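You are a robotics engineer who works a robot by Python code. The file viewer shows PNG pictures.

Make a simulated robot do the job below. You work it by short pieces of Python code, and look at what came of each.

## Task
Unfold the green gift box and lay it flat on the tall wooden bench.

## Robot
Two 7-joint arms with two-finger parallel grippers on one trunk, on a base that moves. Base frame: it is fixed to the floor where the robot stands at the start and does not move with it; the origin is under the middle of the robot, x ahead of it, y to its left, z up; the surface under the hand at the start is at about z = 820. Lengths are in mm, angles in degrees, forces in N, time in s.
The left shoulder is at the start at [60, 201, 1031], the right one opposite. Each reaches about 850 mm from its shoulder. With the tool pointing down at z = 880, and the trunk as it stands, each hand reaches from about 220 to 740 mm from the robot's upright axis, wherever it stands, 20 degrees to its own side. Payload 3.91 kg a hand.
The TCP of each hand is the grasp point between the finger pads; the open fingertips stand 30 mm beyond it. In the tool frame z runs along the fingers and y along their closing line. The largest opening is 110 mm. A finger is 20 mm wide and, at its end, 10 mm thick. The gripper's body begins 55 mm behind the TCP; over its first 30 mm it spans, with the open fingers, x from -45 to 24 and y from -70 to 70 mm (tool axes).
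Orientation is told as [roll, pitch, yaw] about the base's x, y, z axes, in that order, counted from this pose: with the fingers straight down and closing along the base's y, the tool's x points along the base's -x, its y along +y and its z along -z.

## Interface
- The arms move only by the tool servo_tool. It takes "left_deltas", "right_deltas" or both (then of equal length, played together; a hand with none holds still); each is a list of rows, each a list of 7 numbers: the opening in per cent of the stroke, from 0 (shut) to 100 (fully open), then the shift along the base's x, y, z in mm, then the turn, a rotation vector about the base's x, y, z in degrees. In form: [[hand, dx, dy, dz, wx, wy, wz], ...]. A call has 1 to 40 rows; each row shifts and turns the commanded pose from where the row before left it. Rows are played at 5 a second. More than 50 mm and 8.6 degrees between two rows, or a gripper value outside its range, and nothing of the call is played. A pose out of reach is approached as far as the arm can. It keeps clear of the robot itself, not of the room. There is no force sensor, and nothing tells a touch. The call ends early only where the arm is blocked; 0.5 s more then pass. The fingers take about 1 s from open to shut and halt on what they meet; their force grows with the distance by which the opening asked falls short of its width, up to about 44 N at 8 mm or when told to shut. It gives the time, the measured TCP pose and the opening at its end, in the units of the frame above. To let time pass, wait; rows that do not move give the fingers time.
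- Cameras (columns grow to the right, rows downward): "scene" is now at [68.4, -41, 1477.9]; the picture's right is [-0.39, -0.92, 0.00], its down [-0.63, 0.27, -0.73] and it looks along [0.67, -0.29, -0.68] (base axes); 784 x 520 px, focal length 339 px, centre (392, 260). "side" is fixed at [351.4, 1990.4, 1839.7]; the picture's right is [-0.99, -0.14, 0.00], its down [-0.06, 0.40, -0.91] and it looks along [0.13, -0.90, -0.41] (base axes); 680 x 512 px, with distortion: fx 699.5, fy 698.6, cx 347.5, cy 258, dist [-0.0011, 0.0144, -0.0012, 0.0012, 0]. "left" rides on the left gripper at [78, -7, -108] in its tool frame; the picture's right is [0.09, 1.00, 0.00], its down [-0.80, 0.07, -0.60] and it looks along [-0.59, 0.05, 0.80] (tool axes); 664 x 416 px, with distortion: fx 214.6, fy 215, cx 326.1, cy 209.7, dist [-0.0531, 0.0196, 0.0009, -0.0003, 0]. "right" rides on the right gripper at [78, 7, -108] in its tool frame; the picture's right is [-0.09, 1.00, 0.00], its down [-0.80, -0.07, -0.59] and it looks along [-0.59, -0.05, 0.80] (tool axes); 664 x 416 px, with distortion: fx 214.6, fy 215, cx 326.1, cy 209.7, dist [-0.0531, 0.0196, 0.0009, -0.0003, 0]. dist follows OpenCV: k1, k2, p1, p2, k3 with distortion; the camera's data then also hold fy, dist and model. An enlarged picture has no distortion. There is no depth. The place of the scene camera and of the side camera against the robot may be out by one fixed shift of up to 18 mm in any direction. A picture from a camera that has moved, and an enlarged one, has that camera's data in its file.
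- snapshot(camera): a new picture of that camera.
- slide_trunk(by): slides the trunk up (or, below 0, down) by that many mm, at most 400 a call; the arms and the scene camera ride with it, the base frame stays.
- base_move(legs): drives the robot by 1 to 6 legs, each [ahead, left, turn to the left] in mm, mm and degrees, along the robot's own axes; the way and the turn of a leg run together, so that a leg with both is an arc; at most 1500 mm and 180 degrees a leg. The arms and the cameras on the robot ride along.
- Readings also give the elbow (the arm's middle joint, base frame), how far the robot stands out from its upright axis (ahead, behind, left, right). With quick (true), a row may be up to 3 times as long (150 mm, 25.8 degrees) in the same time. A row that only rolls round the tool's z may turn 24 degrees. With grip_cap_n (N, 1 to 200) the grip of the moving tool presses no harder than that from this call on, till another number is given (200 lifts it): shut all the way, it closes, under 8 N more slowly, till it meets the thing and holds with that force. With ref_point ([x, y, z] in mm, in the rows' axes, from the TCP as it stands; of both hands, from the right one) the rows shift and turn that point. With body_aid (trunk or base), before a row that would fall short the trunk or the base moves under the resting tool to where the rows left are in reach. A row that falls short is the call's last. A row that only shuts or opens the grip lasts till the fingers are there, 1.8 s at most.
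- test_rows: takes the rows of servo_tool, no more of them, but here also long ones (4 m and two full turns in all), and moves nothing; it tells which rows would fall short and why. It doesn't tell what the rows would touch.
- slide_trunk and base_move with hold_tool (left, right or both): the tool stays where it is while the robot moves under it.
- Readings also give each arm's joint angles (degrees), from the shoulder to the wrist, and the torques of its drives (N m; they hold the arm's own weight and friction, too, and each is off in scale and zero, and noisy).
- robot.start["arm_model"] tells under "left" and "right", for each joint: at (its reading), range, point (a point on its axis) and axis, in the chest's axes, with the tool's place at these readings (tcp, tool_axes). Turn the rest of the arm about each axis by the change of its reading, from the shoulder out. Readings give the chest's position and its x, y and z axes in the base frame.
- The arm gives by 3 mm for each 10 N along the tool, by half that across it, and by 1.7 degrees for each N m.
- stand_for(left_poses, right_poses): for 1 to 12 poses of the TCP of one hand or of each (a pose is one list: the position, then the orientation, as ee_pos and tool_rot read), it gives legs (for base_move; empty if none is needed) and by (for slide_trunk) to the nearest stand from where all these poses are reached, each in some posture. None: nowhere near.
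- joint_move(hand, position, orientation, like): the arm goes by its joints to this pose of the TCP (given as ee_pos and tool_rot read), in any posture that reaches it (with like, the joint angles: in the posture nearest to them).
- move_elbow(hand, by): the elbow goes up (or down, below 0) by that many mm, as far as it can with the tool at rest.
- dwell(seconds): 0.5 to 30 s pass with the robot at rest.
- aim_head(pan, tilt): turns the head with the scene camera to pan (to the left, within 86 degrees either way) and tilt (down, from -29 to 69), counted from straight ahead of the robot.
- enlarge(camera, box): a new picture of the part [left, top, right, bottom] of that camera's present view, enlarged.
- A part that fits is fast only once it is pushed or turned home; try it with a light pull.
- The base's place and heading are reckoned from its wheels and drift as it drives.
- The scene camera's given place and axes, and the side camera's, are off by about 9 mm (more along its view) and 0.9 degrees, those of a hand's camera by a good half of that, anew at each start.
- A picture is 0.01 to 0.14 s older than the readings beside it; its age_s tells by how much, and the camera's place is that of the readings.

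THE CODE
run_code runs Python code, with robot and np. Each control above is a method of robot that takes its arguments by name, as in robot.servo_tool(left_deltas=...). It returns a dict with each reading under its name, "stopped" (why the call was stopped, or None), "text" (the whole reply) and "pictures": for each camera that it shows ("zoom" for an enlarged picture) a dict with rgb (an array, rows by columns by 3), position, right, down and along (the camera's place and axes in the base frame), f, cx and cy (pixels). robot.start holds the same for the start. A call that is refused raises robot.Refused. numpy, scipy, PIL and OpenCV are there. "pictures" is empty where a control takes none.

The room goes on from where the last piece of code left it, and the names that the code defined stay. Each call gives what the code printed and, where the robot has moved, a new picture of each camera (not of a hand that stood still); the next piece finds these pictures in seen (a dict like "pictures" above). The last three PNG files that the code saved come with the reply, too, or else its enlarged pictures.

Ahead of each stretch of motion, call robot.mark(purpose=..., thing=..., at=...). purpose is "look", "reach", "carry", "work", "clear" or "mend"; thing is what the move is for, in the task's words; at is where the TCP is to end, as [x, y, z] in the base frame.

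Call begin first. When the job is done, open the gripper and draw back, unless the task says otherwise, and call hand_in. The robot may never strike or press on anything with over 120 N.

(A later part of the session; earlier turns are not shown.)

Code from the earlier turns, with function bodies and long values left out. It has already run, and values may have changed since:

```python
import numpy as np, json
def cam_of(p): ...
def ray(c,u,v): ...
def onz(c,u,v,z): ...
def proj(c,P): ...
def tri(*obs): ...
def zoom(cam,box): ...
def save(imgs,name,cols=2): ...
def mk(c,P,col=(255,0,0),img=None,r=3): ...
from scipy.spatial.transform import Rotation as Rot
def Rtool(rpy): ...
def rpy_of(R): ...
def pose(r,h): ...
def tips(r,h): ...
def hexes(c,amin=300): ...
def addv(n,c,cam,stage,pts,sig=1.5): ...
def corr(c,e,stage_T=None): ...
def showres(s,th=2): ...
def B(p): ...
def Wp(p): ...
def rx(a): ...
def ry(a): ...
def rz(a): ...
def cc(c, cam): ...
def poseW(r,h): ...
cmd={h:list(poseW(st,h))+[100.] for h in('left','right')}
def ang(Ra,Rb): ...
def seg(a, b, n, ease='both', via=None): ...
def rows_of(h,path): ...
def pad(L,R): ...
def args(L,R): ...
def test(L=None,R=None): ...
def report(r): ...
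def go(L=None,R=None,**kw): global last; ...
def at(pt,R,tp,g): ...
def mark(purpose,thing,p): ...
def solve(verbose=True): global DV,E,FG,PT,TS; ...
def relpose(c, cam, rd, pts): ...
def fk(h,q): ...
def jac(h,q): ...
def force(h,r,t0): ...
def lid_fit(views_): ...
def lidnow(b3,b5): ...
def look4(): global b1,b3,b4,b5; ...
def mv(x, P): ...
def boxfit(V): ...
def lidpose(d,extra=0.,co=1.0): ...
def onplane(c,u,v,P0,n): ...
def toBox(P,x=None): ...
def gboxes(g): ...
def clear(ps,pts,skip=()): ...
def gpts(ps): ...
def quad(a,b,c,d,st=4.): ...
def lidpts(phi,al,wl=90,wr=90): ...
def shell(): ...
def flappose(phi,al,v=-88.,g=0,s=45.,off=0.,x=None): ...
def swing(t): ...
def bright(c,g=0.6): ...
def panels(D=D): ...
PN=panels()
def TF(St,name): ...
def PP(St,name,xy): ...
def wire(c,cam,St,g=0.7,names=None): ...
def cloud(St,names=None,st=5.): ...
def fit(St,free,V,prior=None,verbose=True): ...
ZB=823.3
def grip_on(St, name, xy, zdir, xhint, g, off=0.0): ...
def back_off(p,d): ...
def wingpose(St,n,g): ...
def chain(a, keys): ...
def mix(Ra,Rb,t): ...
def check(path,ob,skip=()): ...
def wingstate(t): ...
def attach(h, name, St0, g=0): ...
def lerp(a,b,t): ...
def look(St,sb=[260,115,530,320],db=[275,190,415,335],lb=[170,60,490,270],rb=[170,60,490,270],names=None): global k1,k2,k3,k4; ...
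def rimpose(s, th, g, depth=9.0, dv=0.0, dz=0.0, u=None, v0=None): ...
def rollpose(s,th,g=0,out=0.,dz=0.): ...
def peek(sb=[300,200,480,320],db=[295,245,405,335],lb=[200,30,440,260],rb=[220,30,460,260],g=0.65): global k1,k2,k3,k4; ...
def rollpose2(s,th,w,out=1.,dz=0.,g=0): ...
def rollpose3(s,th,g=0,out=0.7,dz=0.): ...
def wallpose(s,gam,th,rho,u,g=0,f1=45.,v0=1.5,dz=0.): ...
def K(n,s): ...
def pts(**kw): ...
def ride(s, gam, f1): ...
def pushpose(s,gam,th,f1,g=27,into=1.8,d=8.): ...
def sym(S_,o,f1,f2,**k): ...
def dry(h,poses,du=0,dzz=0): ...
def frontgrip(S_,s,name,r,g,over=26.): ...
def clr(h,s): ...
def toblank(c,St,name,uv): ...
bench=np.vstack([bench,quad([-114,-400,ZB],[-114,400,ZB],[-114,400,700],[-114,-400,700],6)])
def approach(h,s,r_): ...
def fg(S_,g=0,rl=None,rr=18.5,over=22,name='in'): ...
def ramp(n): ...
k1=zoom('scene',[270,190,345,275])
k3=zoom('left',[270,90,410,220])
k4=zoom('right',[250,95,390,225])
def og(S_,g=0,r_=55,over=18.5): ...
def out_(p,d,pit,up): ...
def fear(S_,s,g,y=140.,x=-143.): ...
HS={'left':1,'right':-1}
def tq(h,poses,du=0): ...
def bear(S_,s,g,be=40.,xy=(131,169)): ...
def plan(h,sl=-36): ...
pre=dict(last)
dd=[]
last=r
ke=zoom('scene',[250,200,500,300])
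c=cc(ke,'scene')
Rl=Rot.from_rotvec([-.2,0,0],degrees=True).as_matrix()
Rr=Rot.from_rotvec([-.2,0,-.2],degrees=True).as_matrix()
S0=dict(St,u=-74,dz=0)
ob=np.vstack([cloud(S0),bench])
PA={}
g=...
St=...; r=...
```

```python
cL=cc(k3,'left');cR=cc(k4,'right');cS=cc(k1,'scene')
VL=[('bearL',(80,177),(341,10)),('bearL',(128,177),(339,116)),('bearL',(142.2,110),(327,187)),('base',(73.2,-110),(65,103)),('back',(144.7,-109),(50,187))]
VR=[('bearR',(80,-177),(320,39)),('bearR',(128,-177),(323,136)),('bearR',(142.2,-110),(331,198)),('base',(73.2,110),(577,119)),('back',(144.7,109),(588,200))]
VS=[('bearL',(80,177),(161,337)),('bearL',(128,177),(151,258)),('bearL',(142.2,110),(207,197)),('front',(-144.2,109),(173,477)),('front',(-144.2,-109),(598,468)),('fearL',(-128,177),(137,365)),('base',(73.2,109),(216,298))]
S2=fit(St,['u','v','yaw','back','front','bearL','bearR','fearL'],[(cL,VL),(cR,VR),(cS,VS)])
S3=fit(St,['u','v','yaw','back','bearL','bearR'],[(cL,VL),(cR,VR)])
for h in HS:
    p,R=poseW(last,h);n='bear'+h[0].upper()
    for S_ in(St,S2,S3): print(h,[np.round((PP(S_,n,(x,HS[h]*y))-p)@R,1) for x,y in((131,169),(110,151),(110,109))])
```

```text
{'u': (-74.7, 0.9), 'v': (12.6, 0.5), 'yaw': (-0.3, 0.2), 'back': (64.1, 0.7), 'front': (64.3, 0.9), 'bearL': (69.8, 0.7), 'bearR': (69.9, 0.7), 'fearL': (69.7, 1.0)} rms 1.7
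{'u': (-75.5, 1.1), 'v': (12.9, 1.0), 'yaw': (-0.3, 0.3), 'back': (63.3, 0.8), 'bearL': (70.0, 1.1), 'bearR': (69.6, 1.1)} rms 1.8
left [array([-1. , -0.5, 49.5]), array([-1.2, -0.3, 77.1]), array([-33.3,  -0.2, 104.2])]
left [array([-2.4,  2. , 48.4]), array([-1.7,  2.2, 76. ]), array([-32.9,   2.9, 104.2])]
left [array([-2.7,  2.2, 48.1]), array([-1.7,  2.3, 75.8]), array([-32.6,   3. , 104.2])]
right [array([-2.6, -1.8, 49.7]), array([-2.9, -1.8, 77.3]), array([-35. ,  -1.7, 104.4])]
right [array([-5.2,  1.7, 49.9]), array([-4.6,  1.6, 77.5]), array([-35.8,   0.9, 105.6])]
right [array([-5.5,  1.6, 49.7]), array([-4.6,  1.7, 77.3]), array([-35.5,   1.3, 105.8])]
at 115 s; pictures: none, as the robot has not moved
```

```python
St=dict(S2,fearR=69.7)
def bearseq(S_,n1=15,n2=5,sl=-36,ov=-26):
    Sa=dict(S_,u=S_['u']+sl,back=85,bearL=ov,bearR=ov,dz=1)
    Sb=dict(Sa,back=67,bearL=-2,bearR=-2,dz=0.5)
    A=[lerp(S_,Sa,t) for t in ramp(n1)];Bq=[lerp(Sa,Sb,t) for t in ramp(n2)]
    return A,Bq
A_,B_=bearseq(St)
P1={h:seg(cmd[h],bear(St,HS[h],20),4)+[bear(St,HS[h],0)] for h in HS}
test(*[P1[h]+[bear(s_,HS[h],0) for s_ in A_+B_] for h in HS])
for h in HS: check(P1[h][:4],cloud(St))
for h in HS: print([clear(bear(s_,HS[h],0),cloud(s_,[n for n in PN if not n.startswith('bear')]))[0] for s_ in A_+B_])
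print([round(cloud(s_,['bearL'])[:,2].min()-ZB,1) for s_ in A_+B_])
```

```text
left_deltas 25 max step 14.0 7.5
right_deltas 25 max step 14.4 7.5
every row is in reach
[(14.5, 'tip+'), (12.5, 'tip+'), (11.6, 'tip+'), (11.0, 'tip+')] zmin 868
[(14.1, 'tip+'), (11.9, 'tip+'), (11.4, 'tip+'), (11.0, 'mid-')] zmin 868
[33.7, 33.7, 33.7, 33.7, 28.8, 23.0, 18.3, 15.2, 12.8, 11.2, 10.3, 10.2, 10.9, 12.4, 13.4, 12.5, 11.1, 10.3, 10.2, 10.3]
[33.7, 33.7, 33.7, 33.7, 28.9, 23.1, 18.4, 15.2, 12.8, 11.2, 10.3, 10.2, 10.9, 12.4, 13.4, 12.5, 11.1, 10.3, 10.2, 10.3]
[np.float64(4.5), np.float64(4.6), np.float64(4.7), np.float64(4.8), np.float64(4.9), np.float64(5.0), np.float64(5.0), np.float64(5.1), np.float64(5.2), np.float64(5.3), np.float64(5.0), np.float64(4.0), np.float64(3.4), np.float64(3.2), np.float64(3.3), np.float64(2.5), np.float64(1.7), np.float64(1.9), np.float64(3.1), np.float64(4.1)]
at 115 s; pictures: scene, side
```

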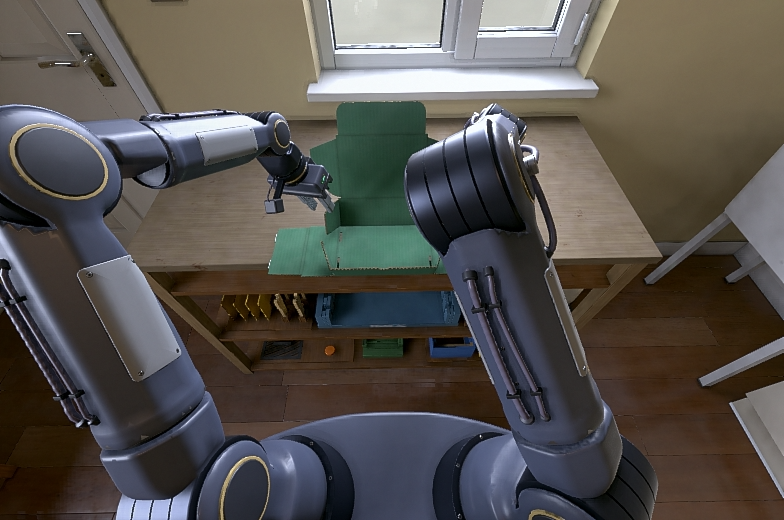

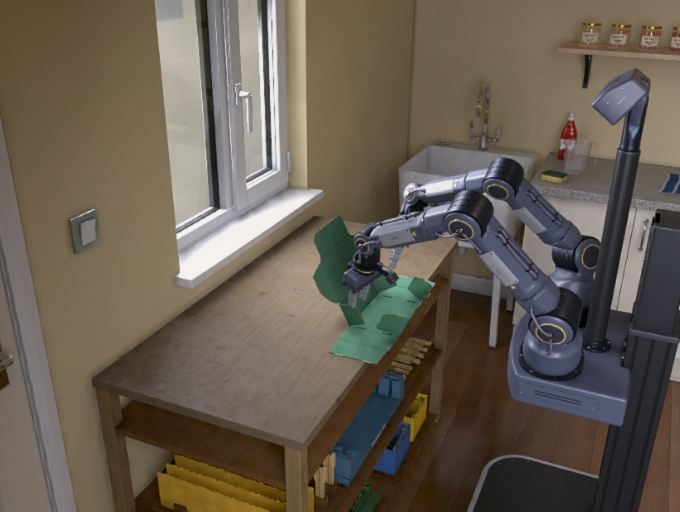

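```python
mark('reach','rear ears of the green gift box',P1['left'][-1][0])
r=go(P1['left'],P1['right'],grip_cap_n=20)
ok=not r['stopped'] and all(1.0<r[h+'_grip_width']<5 for h in HS)
print(ok)
if ok:
    P2={h:[bear(s_,HS[h],0) for s_ in A_] for h in HS}
    mark('work','rear ears of the green gift box',P2['left'][-1][0])
    r=go(P2['left'],P2['right']);St=dict(A_[-1])
look(St,sb=[260,130,500,300],db=[300,220,450,345],lb=[180,60,480,330],rb=[180,60,480,330])
```

```text
t 118.5 stopped None
left W [-26.3 143.  902.3] meas-cmd [-0.1  0.9  0.7] rot [-0.3 -0.1  0.3] grip 2.3 
   q [-0.6, 44.9, 5.0, 79.6, -15.7, 44.6, -4.9] tau [-7.31, -15.72, 4.2, -4.49, 0.31, -0.29, -0.28] elbow [-325.8  280.1 1253.2]
right W [ -29.4 -118.   901.8] meas-cmd [-1.8 -0.8  0.2] rot [-0.1  0.1 -0.8] grip 2.5 
   q [-41.5, 65.3, -66.0, 79.1, -120.8, -59.4, 133.8] tau [-7.02, -14.28, -2.86, -5.51, 0.75, -0.27, -0.1] elbow [-339.7  -60.8 1229.2]
["left joints allow a turn about the tool's z of: [190.0, -220.0]", "right joints allow a turn about the tool's z of: [40.0, -330.0]"]
True
t 122.0 stopped None
left W [ -5.7 176.8 882.7] meas-cmd [-0.1  1.8  1.4] rot [-1.1  0.2 -0.4] grip 2.3 
   q [14.5, 77.9, 35.8, 21.9, -17.3, 105.6, -111.1] tau [-10.22, -19.19, 3.07, -1.9, 1.15, 0.06, 0.0] elbow [-247.5  302.8 1067.7]
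right W [ -10.2 -155.   882.6] meas-cmd [-3.1 -4.2  1.3] rot [0.2 0.1 0.3] grip 2.5 
   q [-2.5, 77.7, -40.3, 26.1, -128.6, -106.7, 55.7] tau [-10.31, -18.81, 0.75, -5.92, 1.61, -0.39, -0.01] elbow [-239.6 -216.6 1104. ]
["left joints allow a turn about the tool's z of: [60.0, -290.0]", "right joints allow a turn about the tool's z of: [110.0, -230.0]"]
at 122 s; pictures: scene, right, left, side, f.png
```

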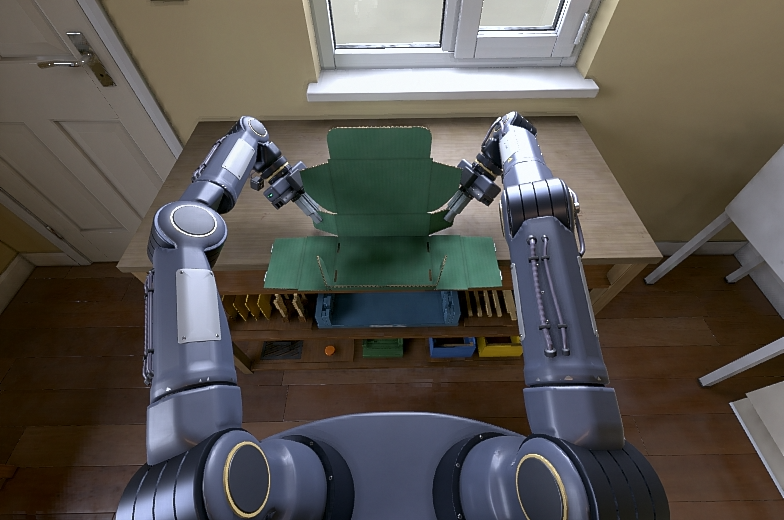

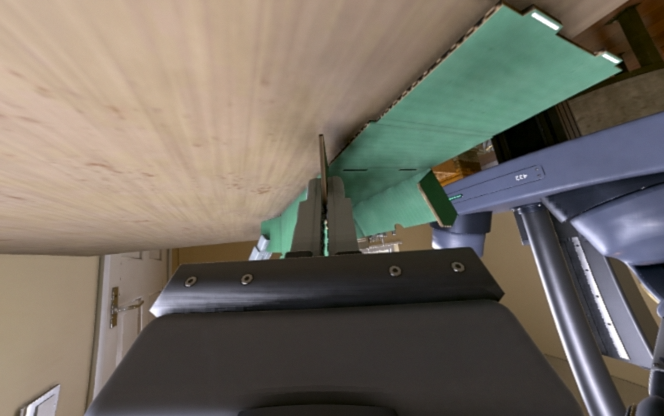

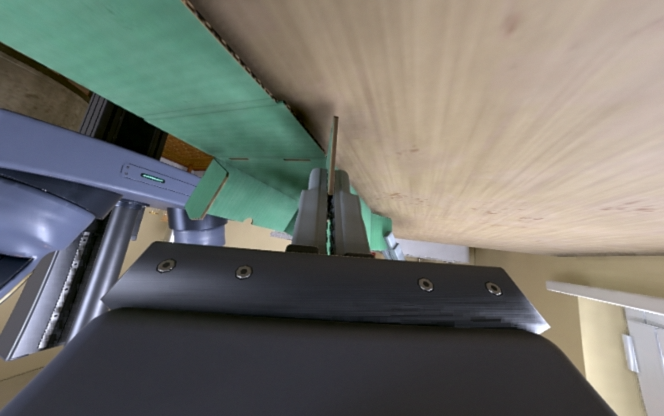

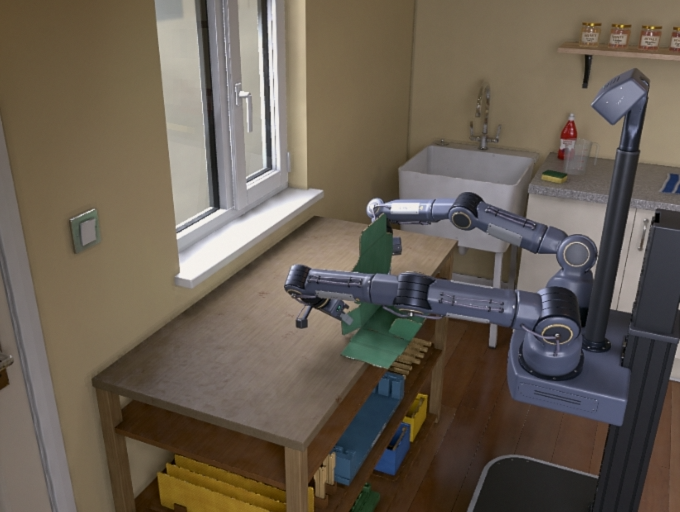

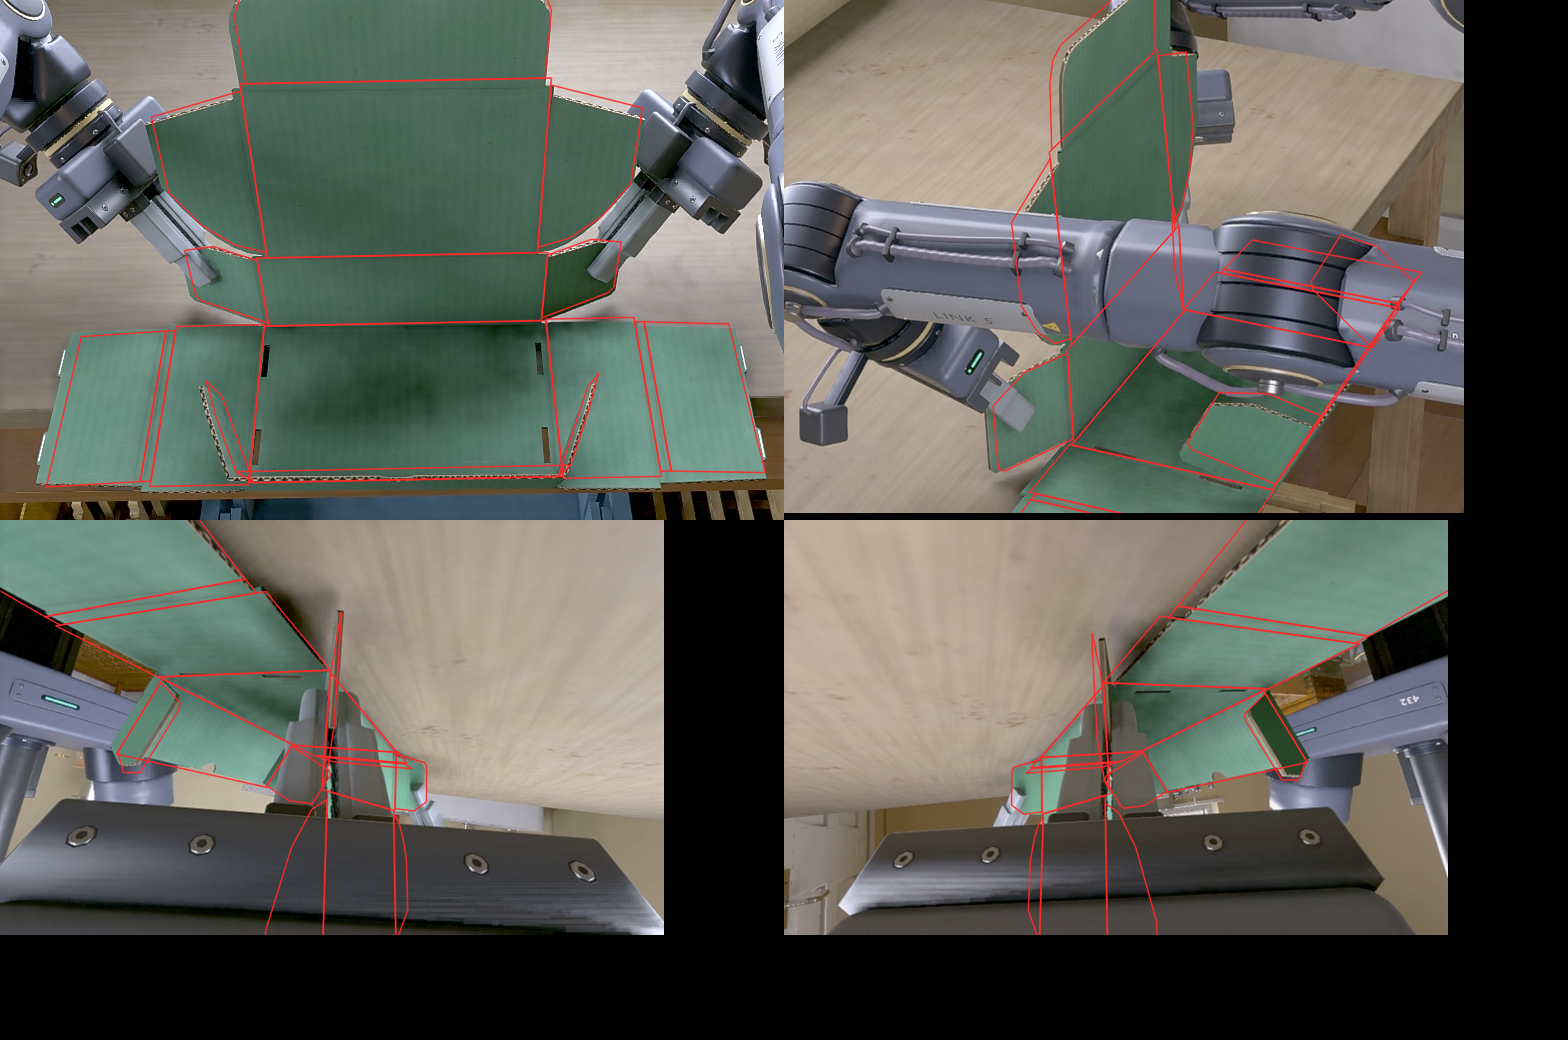

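```python
Sb=dict(B_[-1],u=B_[-1]['u']-1.5);S1=dict(Sb,back=64,bearL=-2,bearR=-2,dz=0,front=63.5)
P3={};P4={}
for h in HS:
    s=HS[h]
    P3[h]=[bear(s_,s,0) for s_ in B_];P3[h].append(bear(B_[-1],s,18))
    e=P3[h][-1];e4=back_off(e,42);e4[0]=e4[0]+[-4,0,0]
    f0=fear(S1,s,30);fp=back_off(f0,48)
    m=[np.array([-90,s*190+12,945.]),mix(e4[1],fp[1],.4),26]
    P4[h]=chain(e,[(e4,3),(m,4),(fp,6)])
    check(P4[h],cloud(S1));print(fp[0])
P5={h:seg(P4[h][-1],fear(S1,HS[h],20),3) +[fear(dict(S1,front=82,fearL=e,fearR=e),HS[h],0) for e in(50,20,-5,-27)] for h in HS}
test(*[P3[h]+P4[h] for h in HS])
for h in HS: print(tq(h,P3[h]+P4[h]+P5[h]))
```

```text
[(9.2, 'tip-'), (8.2, 'tip+'), (10.8, 'tip+'), (16.1, 'tip+'), (19.9, 'body'), (39.1, 'body'), (61.4, 'body'), (52.7, 'tip-'), (38.4, 'tip+'), (21.0, 'tip+'), (15.2, 'tip+'), (14.5, 'tip+'), (25.8, 'tip-')] zmin 854
[-211.4  132.9  943.4]
[(9.2, 'tip+'), (8.1, 'tip-'), (10.8, 'tip-'), (16.3, 'tip-'), (20.3, 'body'), (38.3, 'body'), (60.6, 'body'), (54.6, 'tip+'), (40.3, 'tip-'), (22.2, 'tip-'), (15.3, 'tip-'), (14.4, 'tip-'), (25.8, 'tip-')] zmin 854
[-212.6 -106.7  943.4]
left_deltas 19 max step 30.5 10.3
right_deltas 19 max step 29.9 10.3
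every row is in reach
every row is in reach
every row is in reach
at 122 s; pictures: scene, side
```

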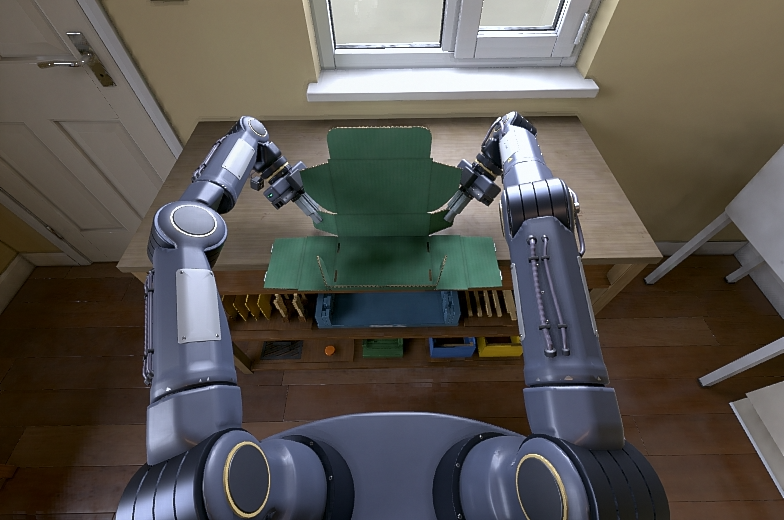

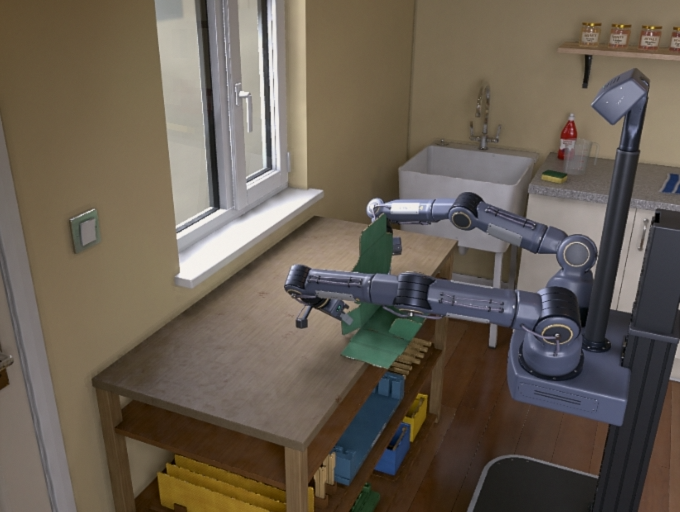

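```python
mark('work','rear ears of the green gift box',P3['left'][-1][0])
r=go(P3['left'],P3['right']);St=dict(S1)
look(St,sb=[260,130,500,300],db=[300,220,450,345],lb=[230,90,430,260],rb=[230,90,430,260])
```

```text
t 124.2 stopped None
left W [-11.6 180.2 877.7] meas-cmd [ 0.6 -0.9 -0.2] rot [-0.3  0.  -0.3] grip 19.6 
   q [18.0, 74.9, 33.8, 29.9, -11.7, 100.1, -81.7] tau [-6.51, -20.96, 3.08, -3.16, 0.78, 0.25, 0.01] elbow [-256.2  323.6 1077.7]
right W [ -15.6 -158.5  877.5] meas-cmd [-1.8 -1.7 -0.4] rot [ 0.3  0.1 -0.4] grip 19.4 
   q [-3.0, 75.8, -41.9, 33.1, -124.1, -104.3, 81.6] tau [-7.13, -18.75, -0.8, -5.52, 0.63, -0.59, -0.01] elbow [-242.9 -216.7 1111.5]
["left joints allow a turn about the tool's z of: [90.0, -260.0]", "right joints allow a turn about the tool's z of: [90.0, -260.0]"]
at 124 s; pictures: scene, right, left, side, f.png
```

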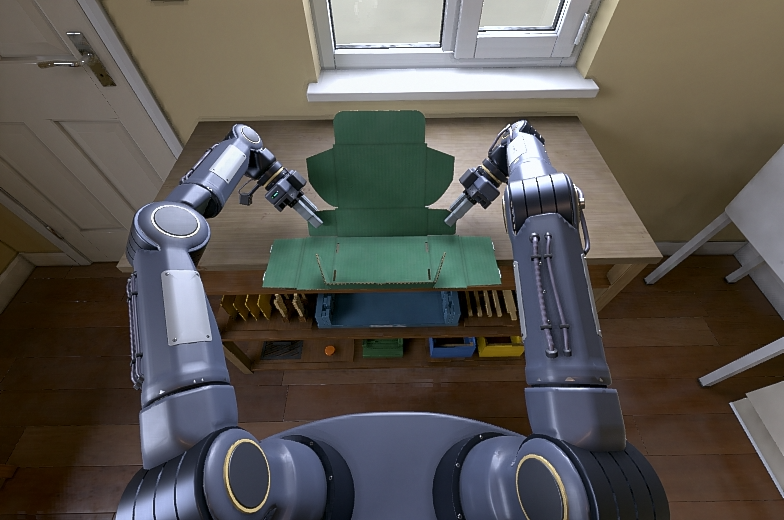

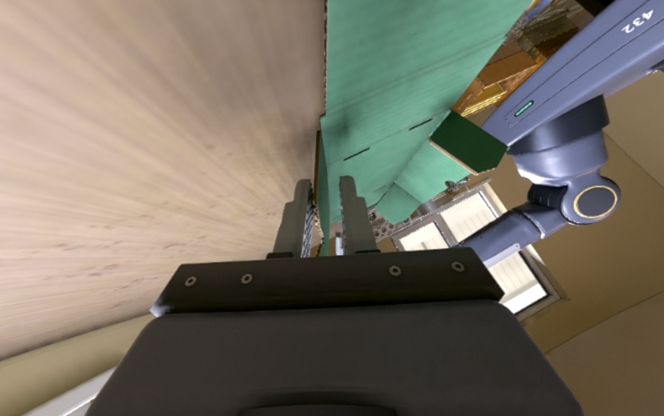

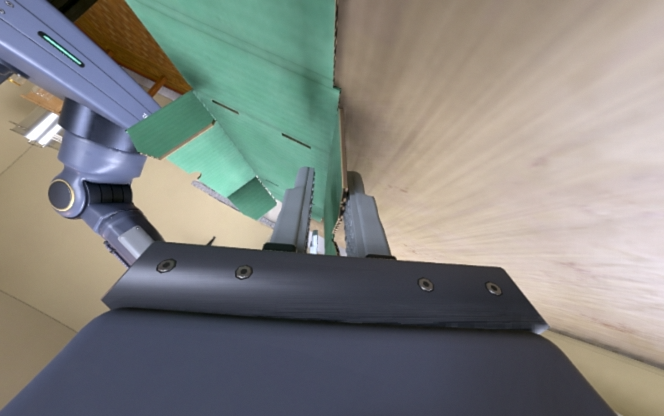

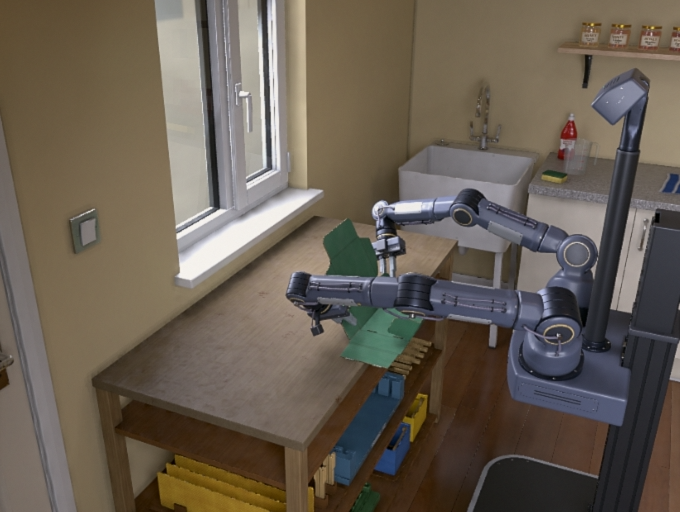

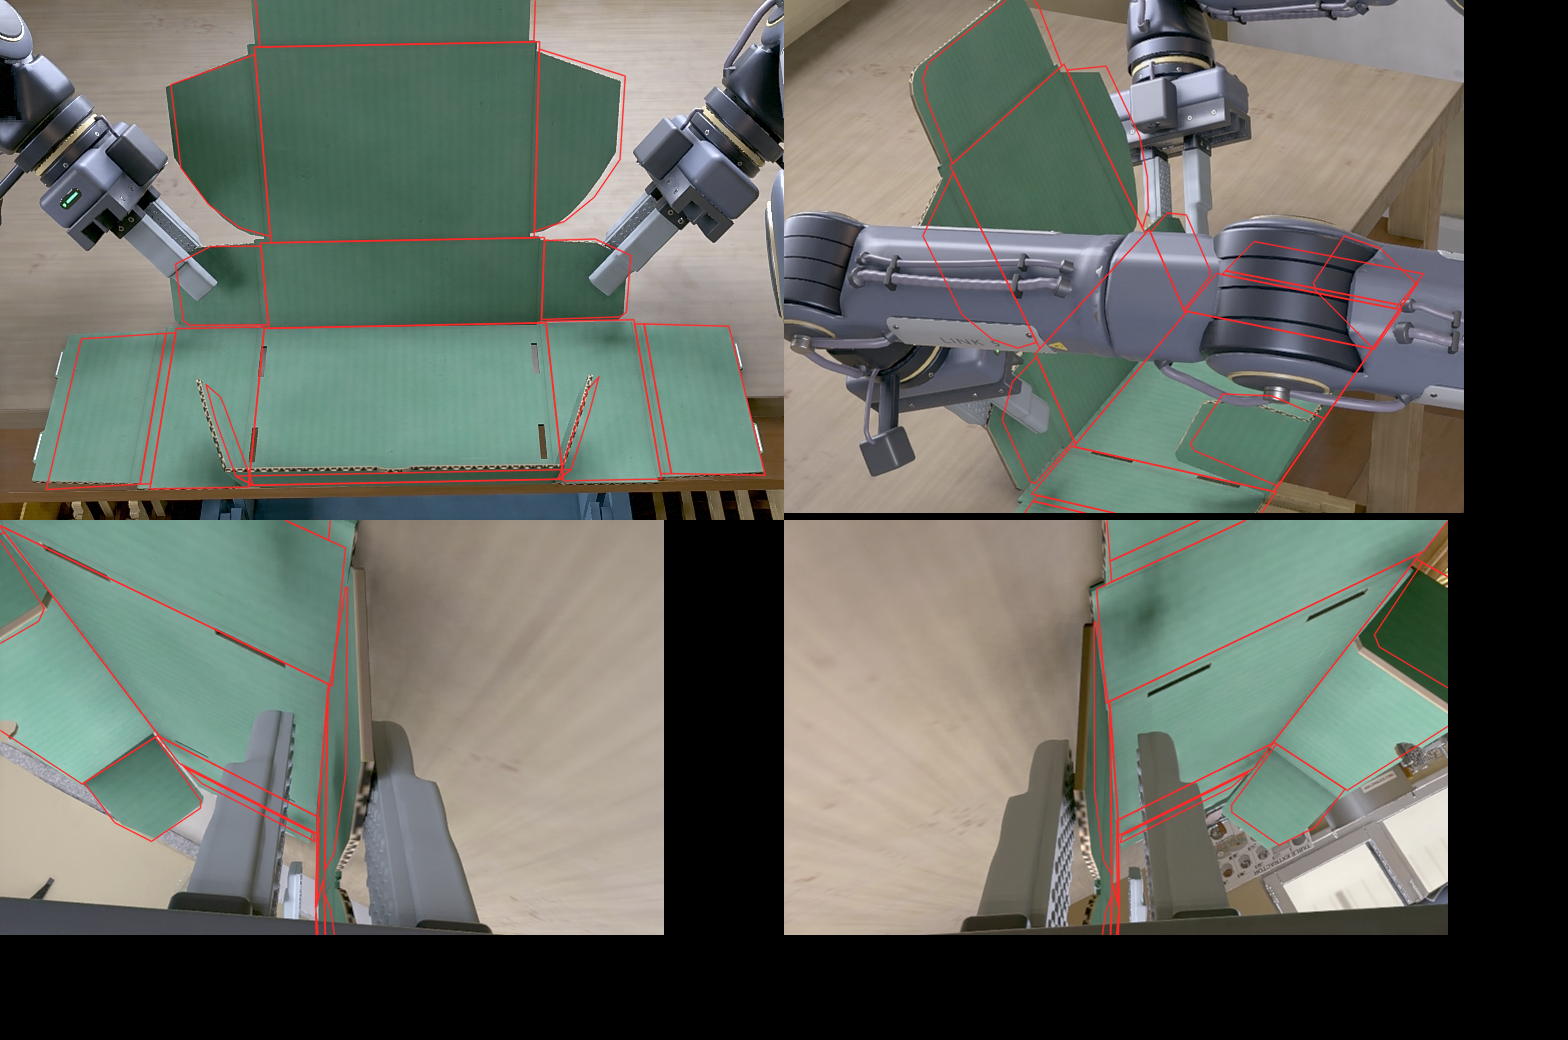

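```python
St=dict(St,v=14,front=66.5,bearL=-5.5,bearR=-5)
for h in HS:
    s=HS[h]
    e=cmd[h];e4=back_off(e,42);e4[0]=e4[0]+[2,0,0];e4[2]=22
    f0=fear(St,s,30);fp=back_off(f0,48)
    m=[np.array([-90,s*190+14,955.]),mix(e4[1],fp[1],.4),26]
    P4[h]=chain(e,[(e4,3),(m,5),(fp,7)])
    check(P4[h],cloud(St))
k=args(P4['left'],P4['right']);mx=max(np.linalg.norm(np.array(v)[:,4:],axis=1).max() for v in k.values());print(mx)
if mx<8.6:
    mark('reach','front ears of the green gift box',P4['left'][-1][0])
    r=go(P4['left'],P4['right'])
    look(St,sb=[260,130,500,300],db=[300,220,450,345],lb=[180,40,480,280],rb=[180,40,480,280])
```

```text
[(10.1, 'tip+'), (10.7, 'tip+'), (13.8, 'tip+'), (18.4, 'tip+'), (24.7, 'mid+'), (21.8, 'body'), (46.6, 'body'), (64.5, 'body'), (58.3, 'tip-'), (47.8, 'tip+'), (34.8, 'tip+'), (26.5, 'tip+'), (22.0, 'tip+'), (19.5, 'tip+'), (25.8, 'tip+')] zmin 853
[(9.9, 'tip+'), (11.5, 'tip-'), (15.5, 'tip-'), (19.6, 'tip-'), (26.1, 'mid-'), (22.1, 'body'), (45.8, 'body'), (63.0, 'body'), (58.2, 'tip+'), (48.1, 'tip-'), (34.7, 'tip-'), (26.3, 'tip-'), (21.9, 'tip-'), (19.6, 'tip-'), (25.8, 'tip-')] zmin 853
8.633086286611375
at 124 s; pictures: none, as the robot has not moved
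```

```python
for h in HS:
    s=HS[h]
    e=cmd[h];e4=back_off(e,42);e4[0]=e4[0]+[2,0,0];e4[2]=22
    f0=fear(St,s,30);fp=back_off(f0,48)
    m=[np.array([-90,s*190+14,955.]),mix(e4[1],fp[1],.39),26]
    P4[h]=chain(e,[(e4,3),(m,5),(fp,8)])
k=args(P4['left'],P4['right']);mx=max(np.linalg.norm(np.array(v)[:,4:],axis=1).max() for v in k.values());print(mx)
if mx<8.6:
    mark('reach','front ears of the green gift box',P4['left'][-1][0])
    r=go(P4['left'],P4['right'])
    look(St,sb=[260,130,500,300],db=[300,220,450,345],lb=[180,40,480,280],rb=[180,40,480,280])
```

```text
7.856108520816365
t 128.6 stopped None
left W [-206.6  133.9  945.6] meas-cmd [-1.4 -0.3  1. ] rot [ 0.   0.7 -0.3] grip 33.1 
   q [11.9, 20.9, 36.3, 123.8, -64.6, 42.8, -91.8] tau [-2.83, -9.54, 3.23, -4.69, -0.28, -0.22, -0.06] elbow [-447.5  331.4 1313.5]
right W [-209.2 -104.3  946.4] meas-cmd [-2.9  1.   1.8] rot [-0.2  0.2 -0.2] grip 34.4 
   q [-80.0, 44.6, -72.8, 122.4, -142.3, -27.5, 4.6] tau [-2.44, -7.06, -2.55, -4.81, 0.06, 0.46, 0.0] elbow [-527.4  -62.7 1333.4]
["left joints allow a turn about the tool's z of: [80.0, -360.0]", "right joints allow a turn about the tool's z of: [190.0, -190.0]"]
at 129 s; pictures: scene, right, left, side, f.png
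```

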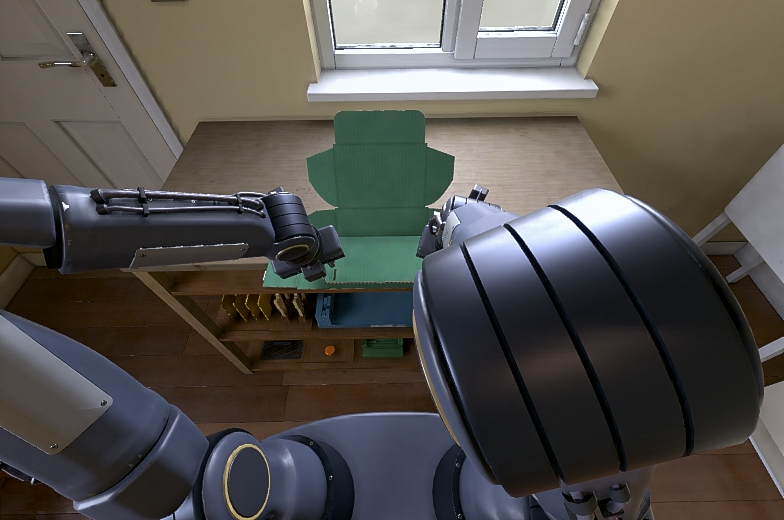

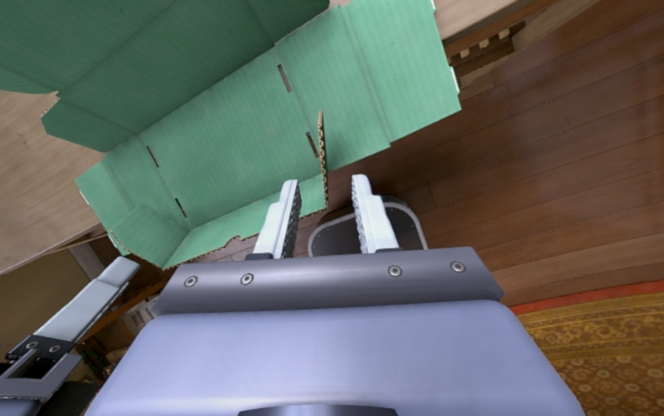

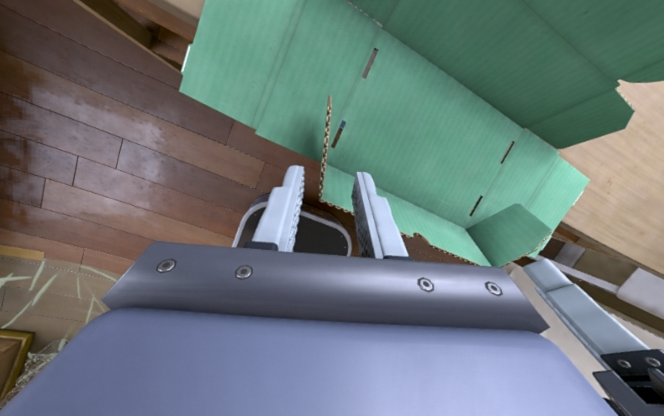

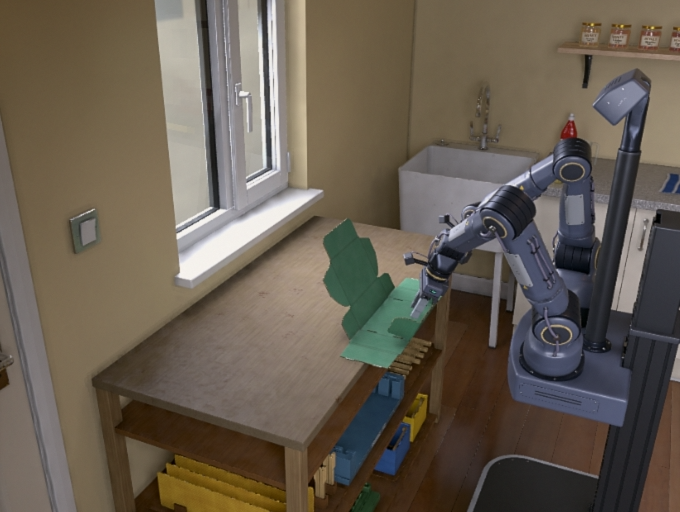

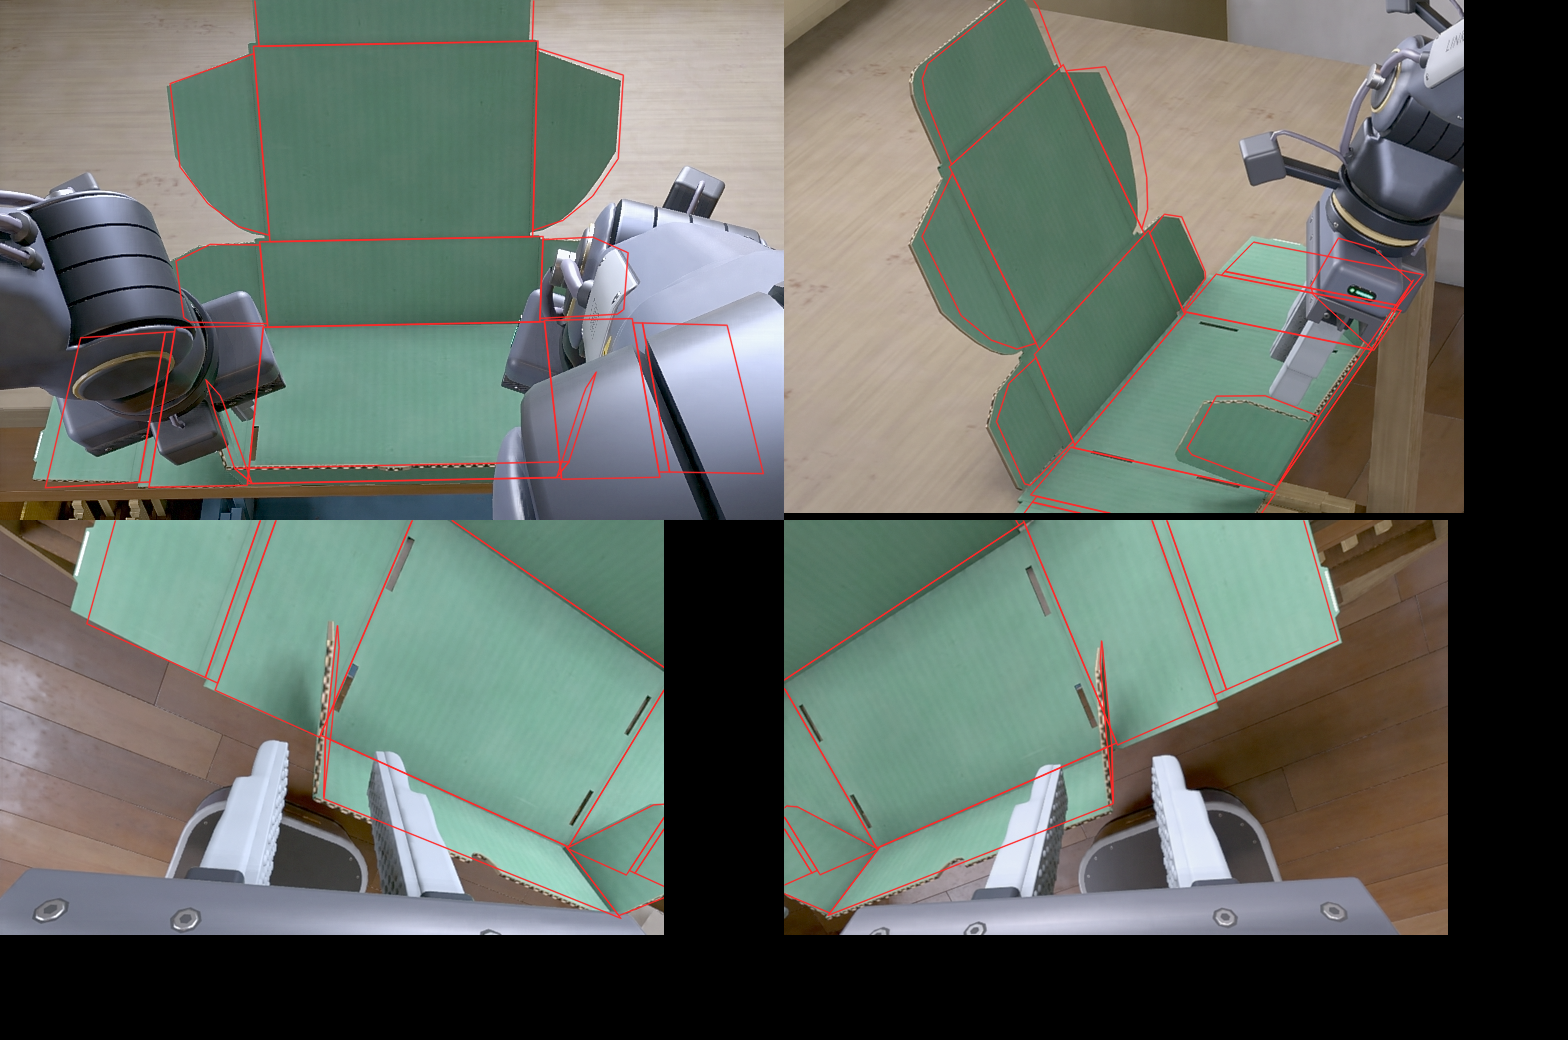

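```python
cL=cc(k3,'left');cR=cc(k4,'right')
VL=[('fearL',(-128,177),(331,102)),('fearL',(-142.2,109.5),(317,277)),('front',(-144.2,-109),(615,396)),('base',(-73.2,-109),(567,329))]
VR=[('fearR',(-128,-177),(316,125)),('fearR',(-142.2,-109.5),(324,283)),('front',(-144.2,109),(44,397)),('base',(-73.2,109),(92,329))]
S2=fit(St,['u','v','yaw','front','fearL','fearR'],[(cL,VL),(cR,VR)],prior={'u':.5,'front':.3})
for h in HS:
    p,R=poseW(last,h);n='fear'+h[0].upper()
    for S_ in(St,S2): print(h,[np.round((PP(S_,n,(x,HS[h]*y))-p)@R,1) for x,y in((-143,140),(-115,140),(-115,109))])
St=dict(S2)
def fearseq(S_,n1=14,n2=4,ov=-23):
    Sa=dict(S_,front=82,fearL=ov,fearR=ov,dz=0.5)
    Sb=dict(Sa,front=70,fearL=-2,fearR=-2,dz=0.3)
    return [lerp(S_,Sa,t) for t in ramp(n1)],[lerp(Sa,Sb,t) for t in ramp(n2)]
A_,B_=fearseq(St)
P1={h:seg(cmd[h],fear(St,HS[h],20),4)+[fear(St,HS[h],0)] for h in HS}
test(*[P1[h]+[fear(s_,HS[h],0) for s_ in A_+B_] for h in HS])
for h in HS: check(P1[h][:4],cloud(St))
for h in HS: print([clear(fear(s_,HS[h],0),cloud(s_,[n for n in PN if not n.startswith('fear')]))[0] for s_ in A_+B_])
```

```text
{'u': (-112.6, 1.4), 'v': (17.1, 0.9), 'yaw': (-0.0, 0.4), 'front': (67.0, 1.5), 'fearL': (69.2, 1.1), 'fearR': (67.1, 1.1)} rms 6.4
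left [array([ 1.5,  0.1, 49.4]), array([ 1.9,  0.2, 77.4]), array([-29.1,   0.3,  77.8])]
left [array([ 2.4, -2.8, 49.4]), array([ 2.5, -2.9, 77.4]), array([-28.5,  -2.3,  77.5])]
right [array([ 2.3, -0. , 50.8]), array([ 2.4, -0.2, 78.8]), array([-28.6,  -0.1,  78.9])]
right [array([ 2. , -1.5, 51.1]), array([ 1.8, -1.6, 79.1]), array([-29.2,  -2.8,  78.9])]
left_deltas 23 max step 14.3 8.1
right_deltas 23 max step 14.3 8.1
every row is in reach
[(16.5, 'tip-'), (12.3, 'tip-'), (11.5, 'tip-'), (11.0, 'tip+')] zmin 867
[(17.3, 'tip-'), (12.9, 'tip-'), (11.8, 'tip-'), (11.0, 'tip+')] zmin 867
[20.0, 20.0, 20.0, 20.0, 20.0, 20.0, 20.0, 20.0, 20.0, 20.0, 20.0, 20.0, 20.0, 20.0, 20.0, 20.0, 20.0, 20.0]
[20.0, 20.0, 20.0, 20.0, 20.0, 20.0, 20.0, 20.0, 20.0, 20.0, 20.0, 20.0, 20.0, 20.0, 20.0, 20.0, 20.0, 20.0]
at 129 s; pictures: scene, side
```

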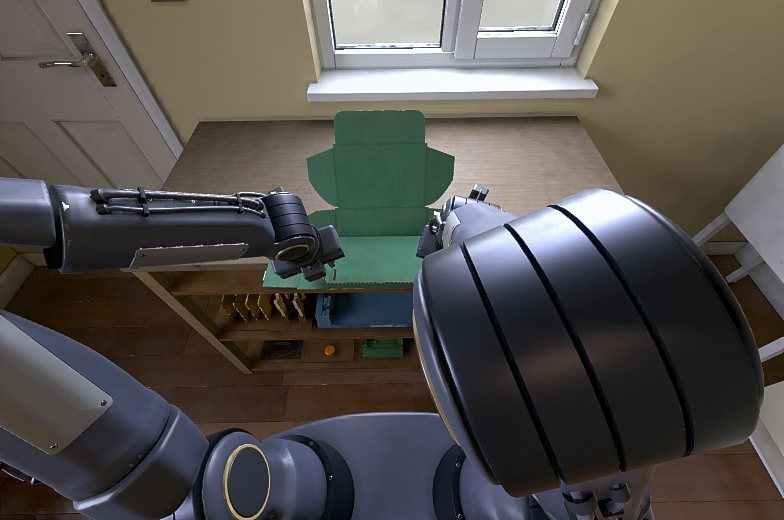

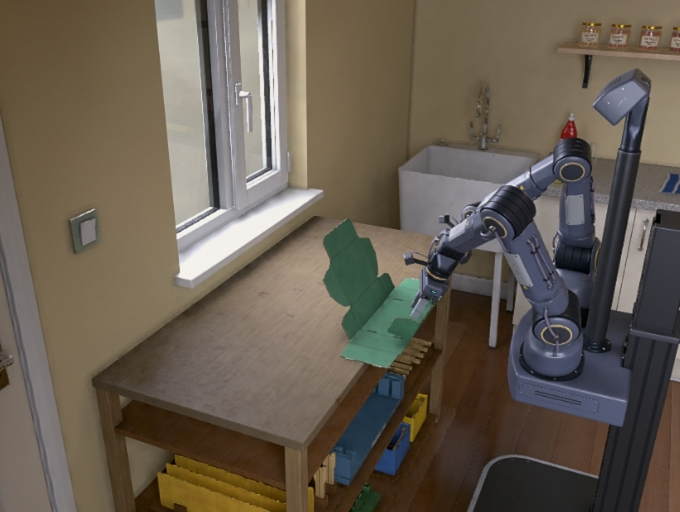

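```python
St=dict(St,v=16.3,fearL=69.5,fearR=68.5,yaw=-0.1)
A_,B_=fearseq(St)
P1={h:seg(cmd[h],fear(St,HS[h],20),4)+[fear(St,HS[h],0)] for h in HS}
mark('reach','front ears of the green gift box',P1['left'][-1][0])
r=go(P1['left'],P1['right'],grip_cap_n=20)
ok=not r['stopped'] and all(1.0<r[h+'_grip_width']<5 for h in HS)
print(ok)
if ok:
    P2={h:[fear(s_,HS[h],0) for s_ in A_] for h in HS}
    mark('work','front ears of the green gift box',P2['left'][-1][0])
    r=go(P2['left'],P2['right']);St=dict(A_[-1])
look(St,sb=[260,180,500,330],db=[330,250,460,360],lb=[150,40,510,280],rb=[150,40,510,280])
```

```text
t 133.0 stopped None
left W [-188.6  134.3  901.7] meas-cmd [-2.5 -2.   1.1] rot [-0.1  0.5 -0.5] grip 1.9 
   q [10.2, 29.2, 30.4, 122.6, -75.9, 39.4, -83.8] tau [-4.2, -10.37, 3.94, -3.47, -0.14, -0.43, -0.02] elbow [-401.9  327.7 1293.2]
right W [-188.4 -105.   900.3] meas-cmd [-1.7 -1.  -0.2] rot [-0.2  0.2 -0.4] grip 2.0 
   q [-67.9, 47.5, -61.2, 120.8, -136.1, -20.2, 0.0] tau [-3.89, -8.29, -2.02, -4.97, 0.27, 0.23, 0.05] elbow [-477.   -63.3 1322.2]
["left joints allow a turn about the tool's z of: [90.0, -360.0]", "right joints allow a turn about the tool's z of: [200.0, -190.0]"]
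True
t 136.2 stopped None
left W [-207.3  154.4  894.9] meas-cmd [0.  0.4 2. ] rot [-0.4 -0.1 -0.4] grip 1.9 
   q [7.1, 28.2, 22.3, 117.5, -49.1, 43.4, -17.2] tau [-2.48, -11.08, 2.55, -3.52, -0.27, 0.27, -0.03] elbow [-407.6  321.3 1300.9]
right W [-209.6 -121.   894. ] meas-cmd [-1.8  0.   1.1] rot [ 0.1  0.  -0.4] grip 1.7 
   q [-70.3, 65.7, -79.7, 115.7, -120.6, -52.6, 77.2] tau [-2.62, -9.03, -4.81, -2.78, -0.21, 0.42, 0.0] elbow [-465.9   20.9 1259.3]
["left joints allow a turn about the tool's z of: [170.0, -250.0]", "right joints allow a turn about the tool's z of: [100.0, -280.0]"]
at 136 s; pictures: scene, right, left, side, f.png
```

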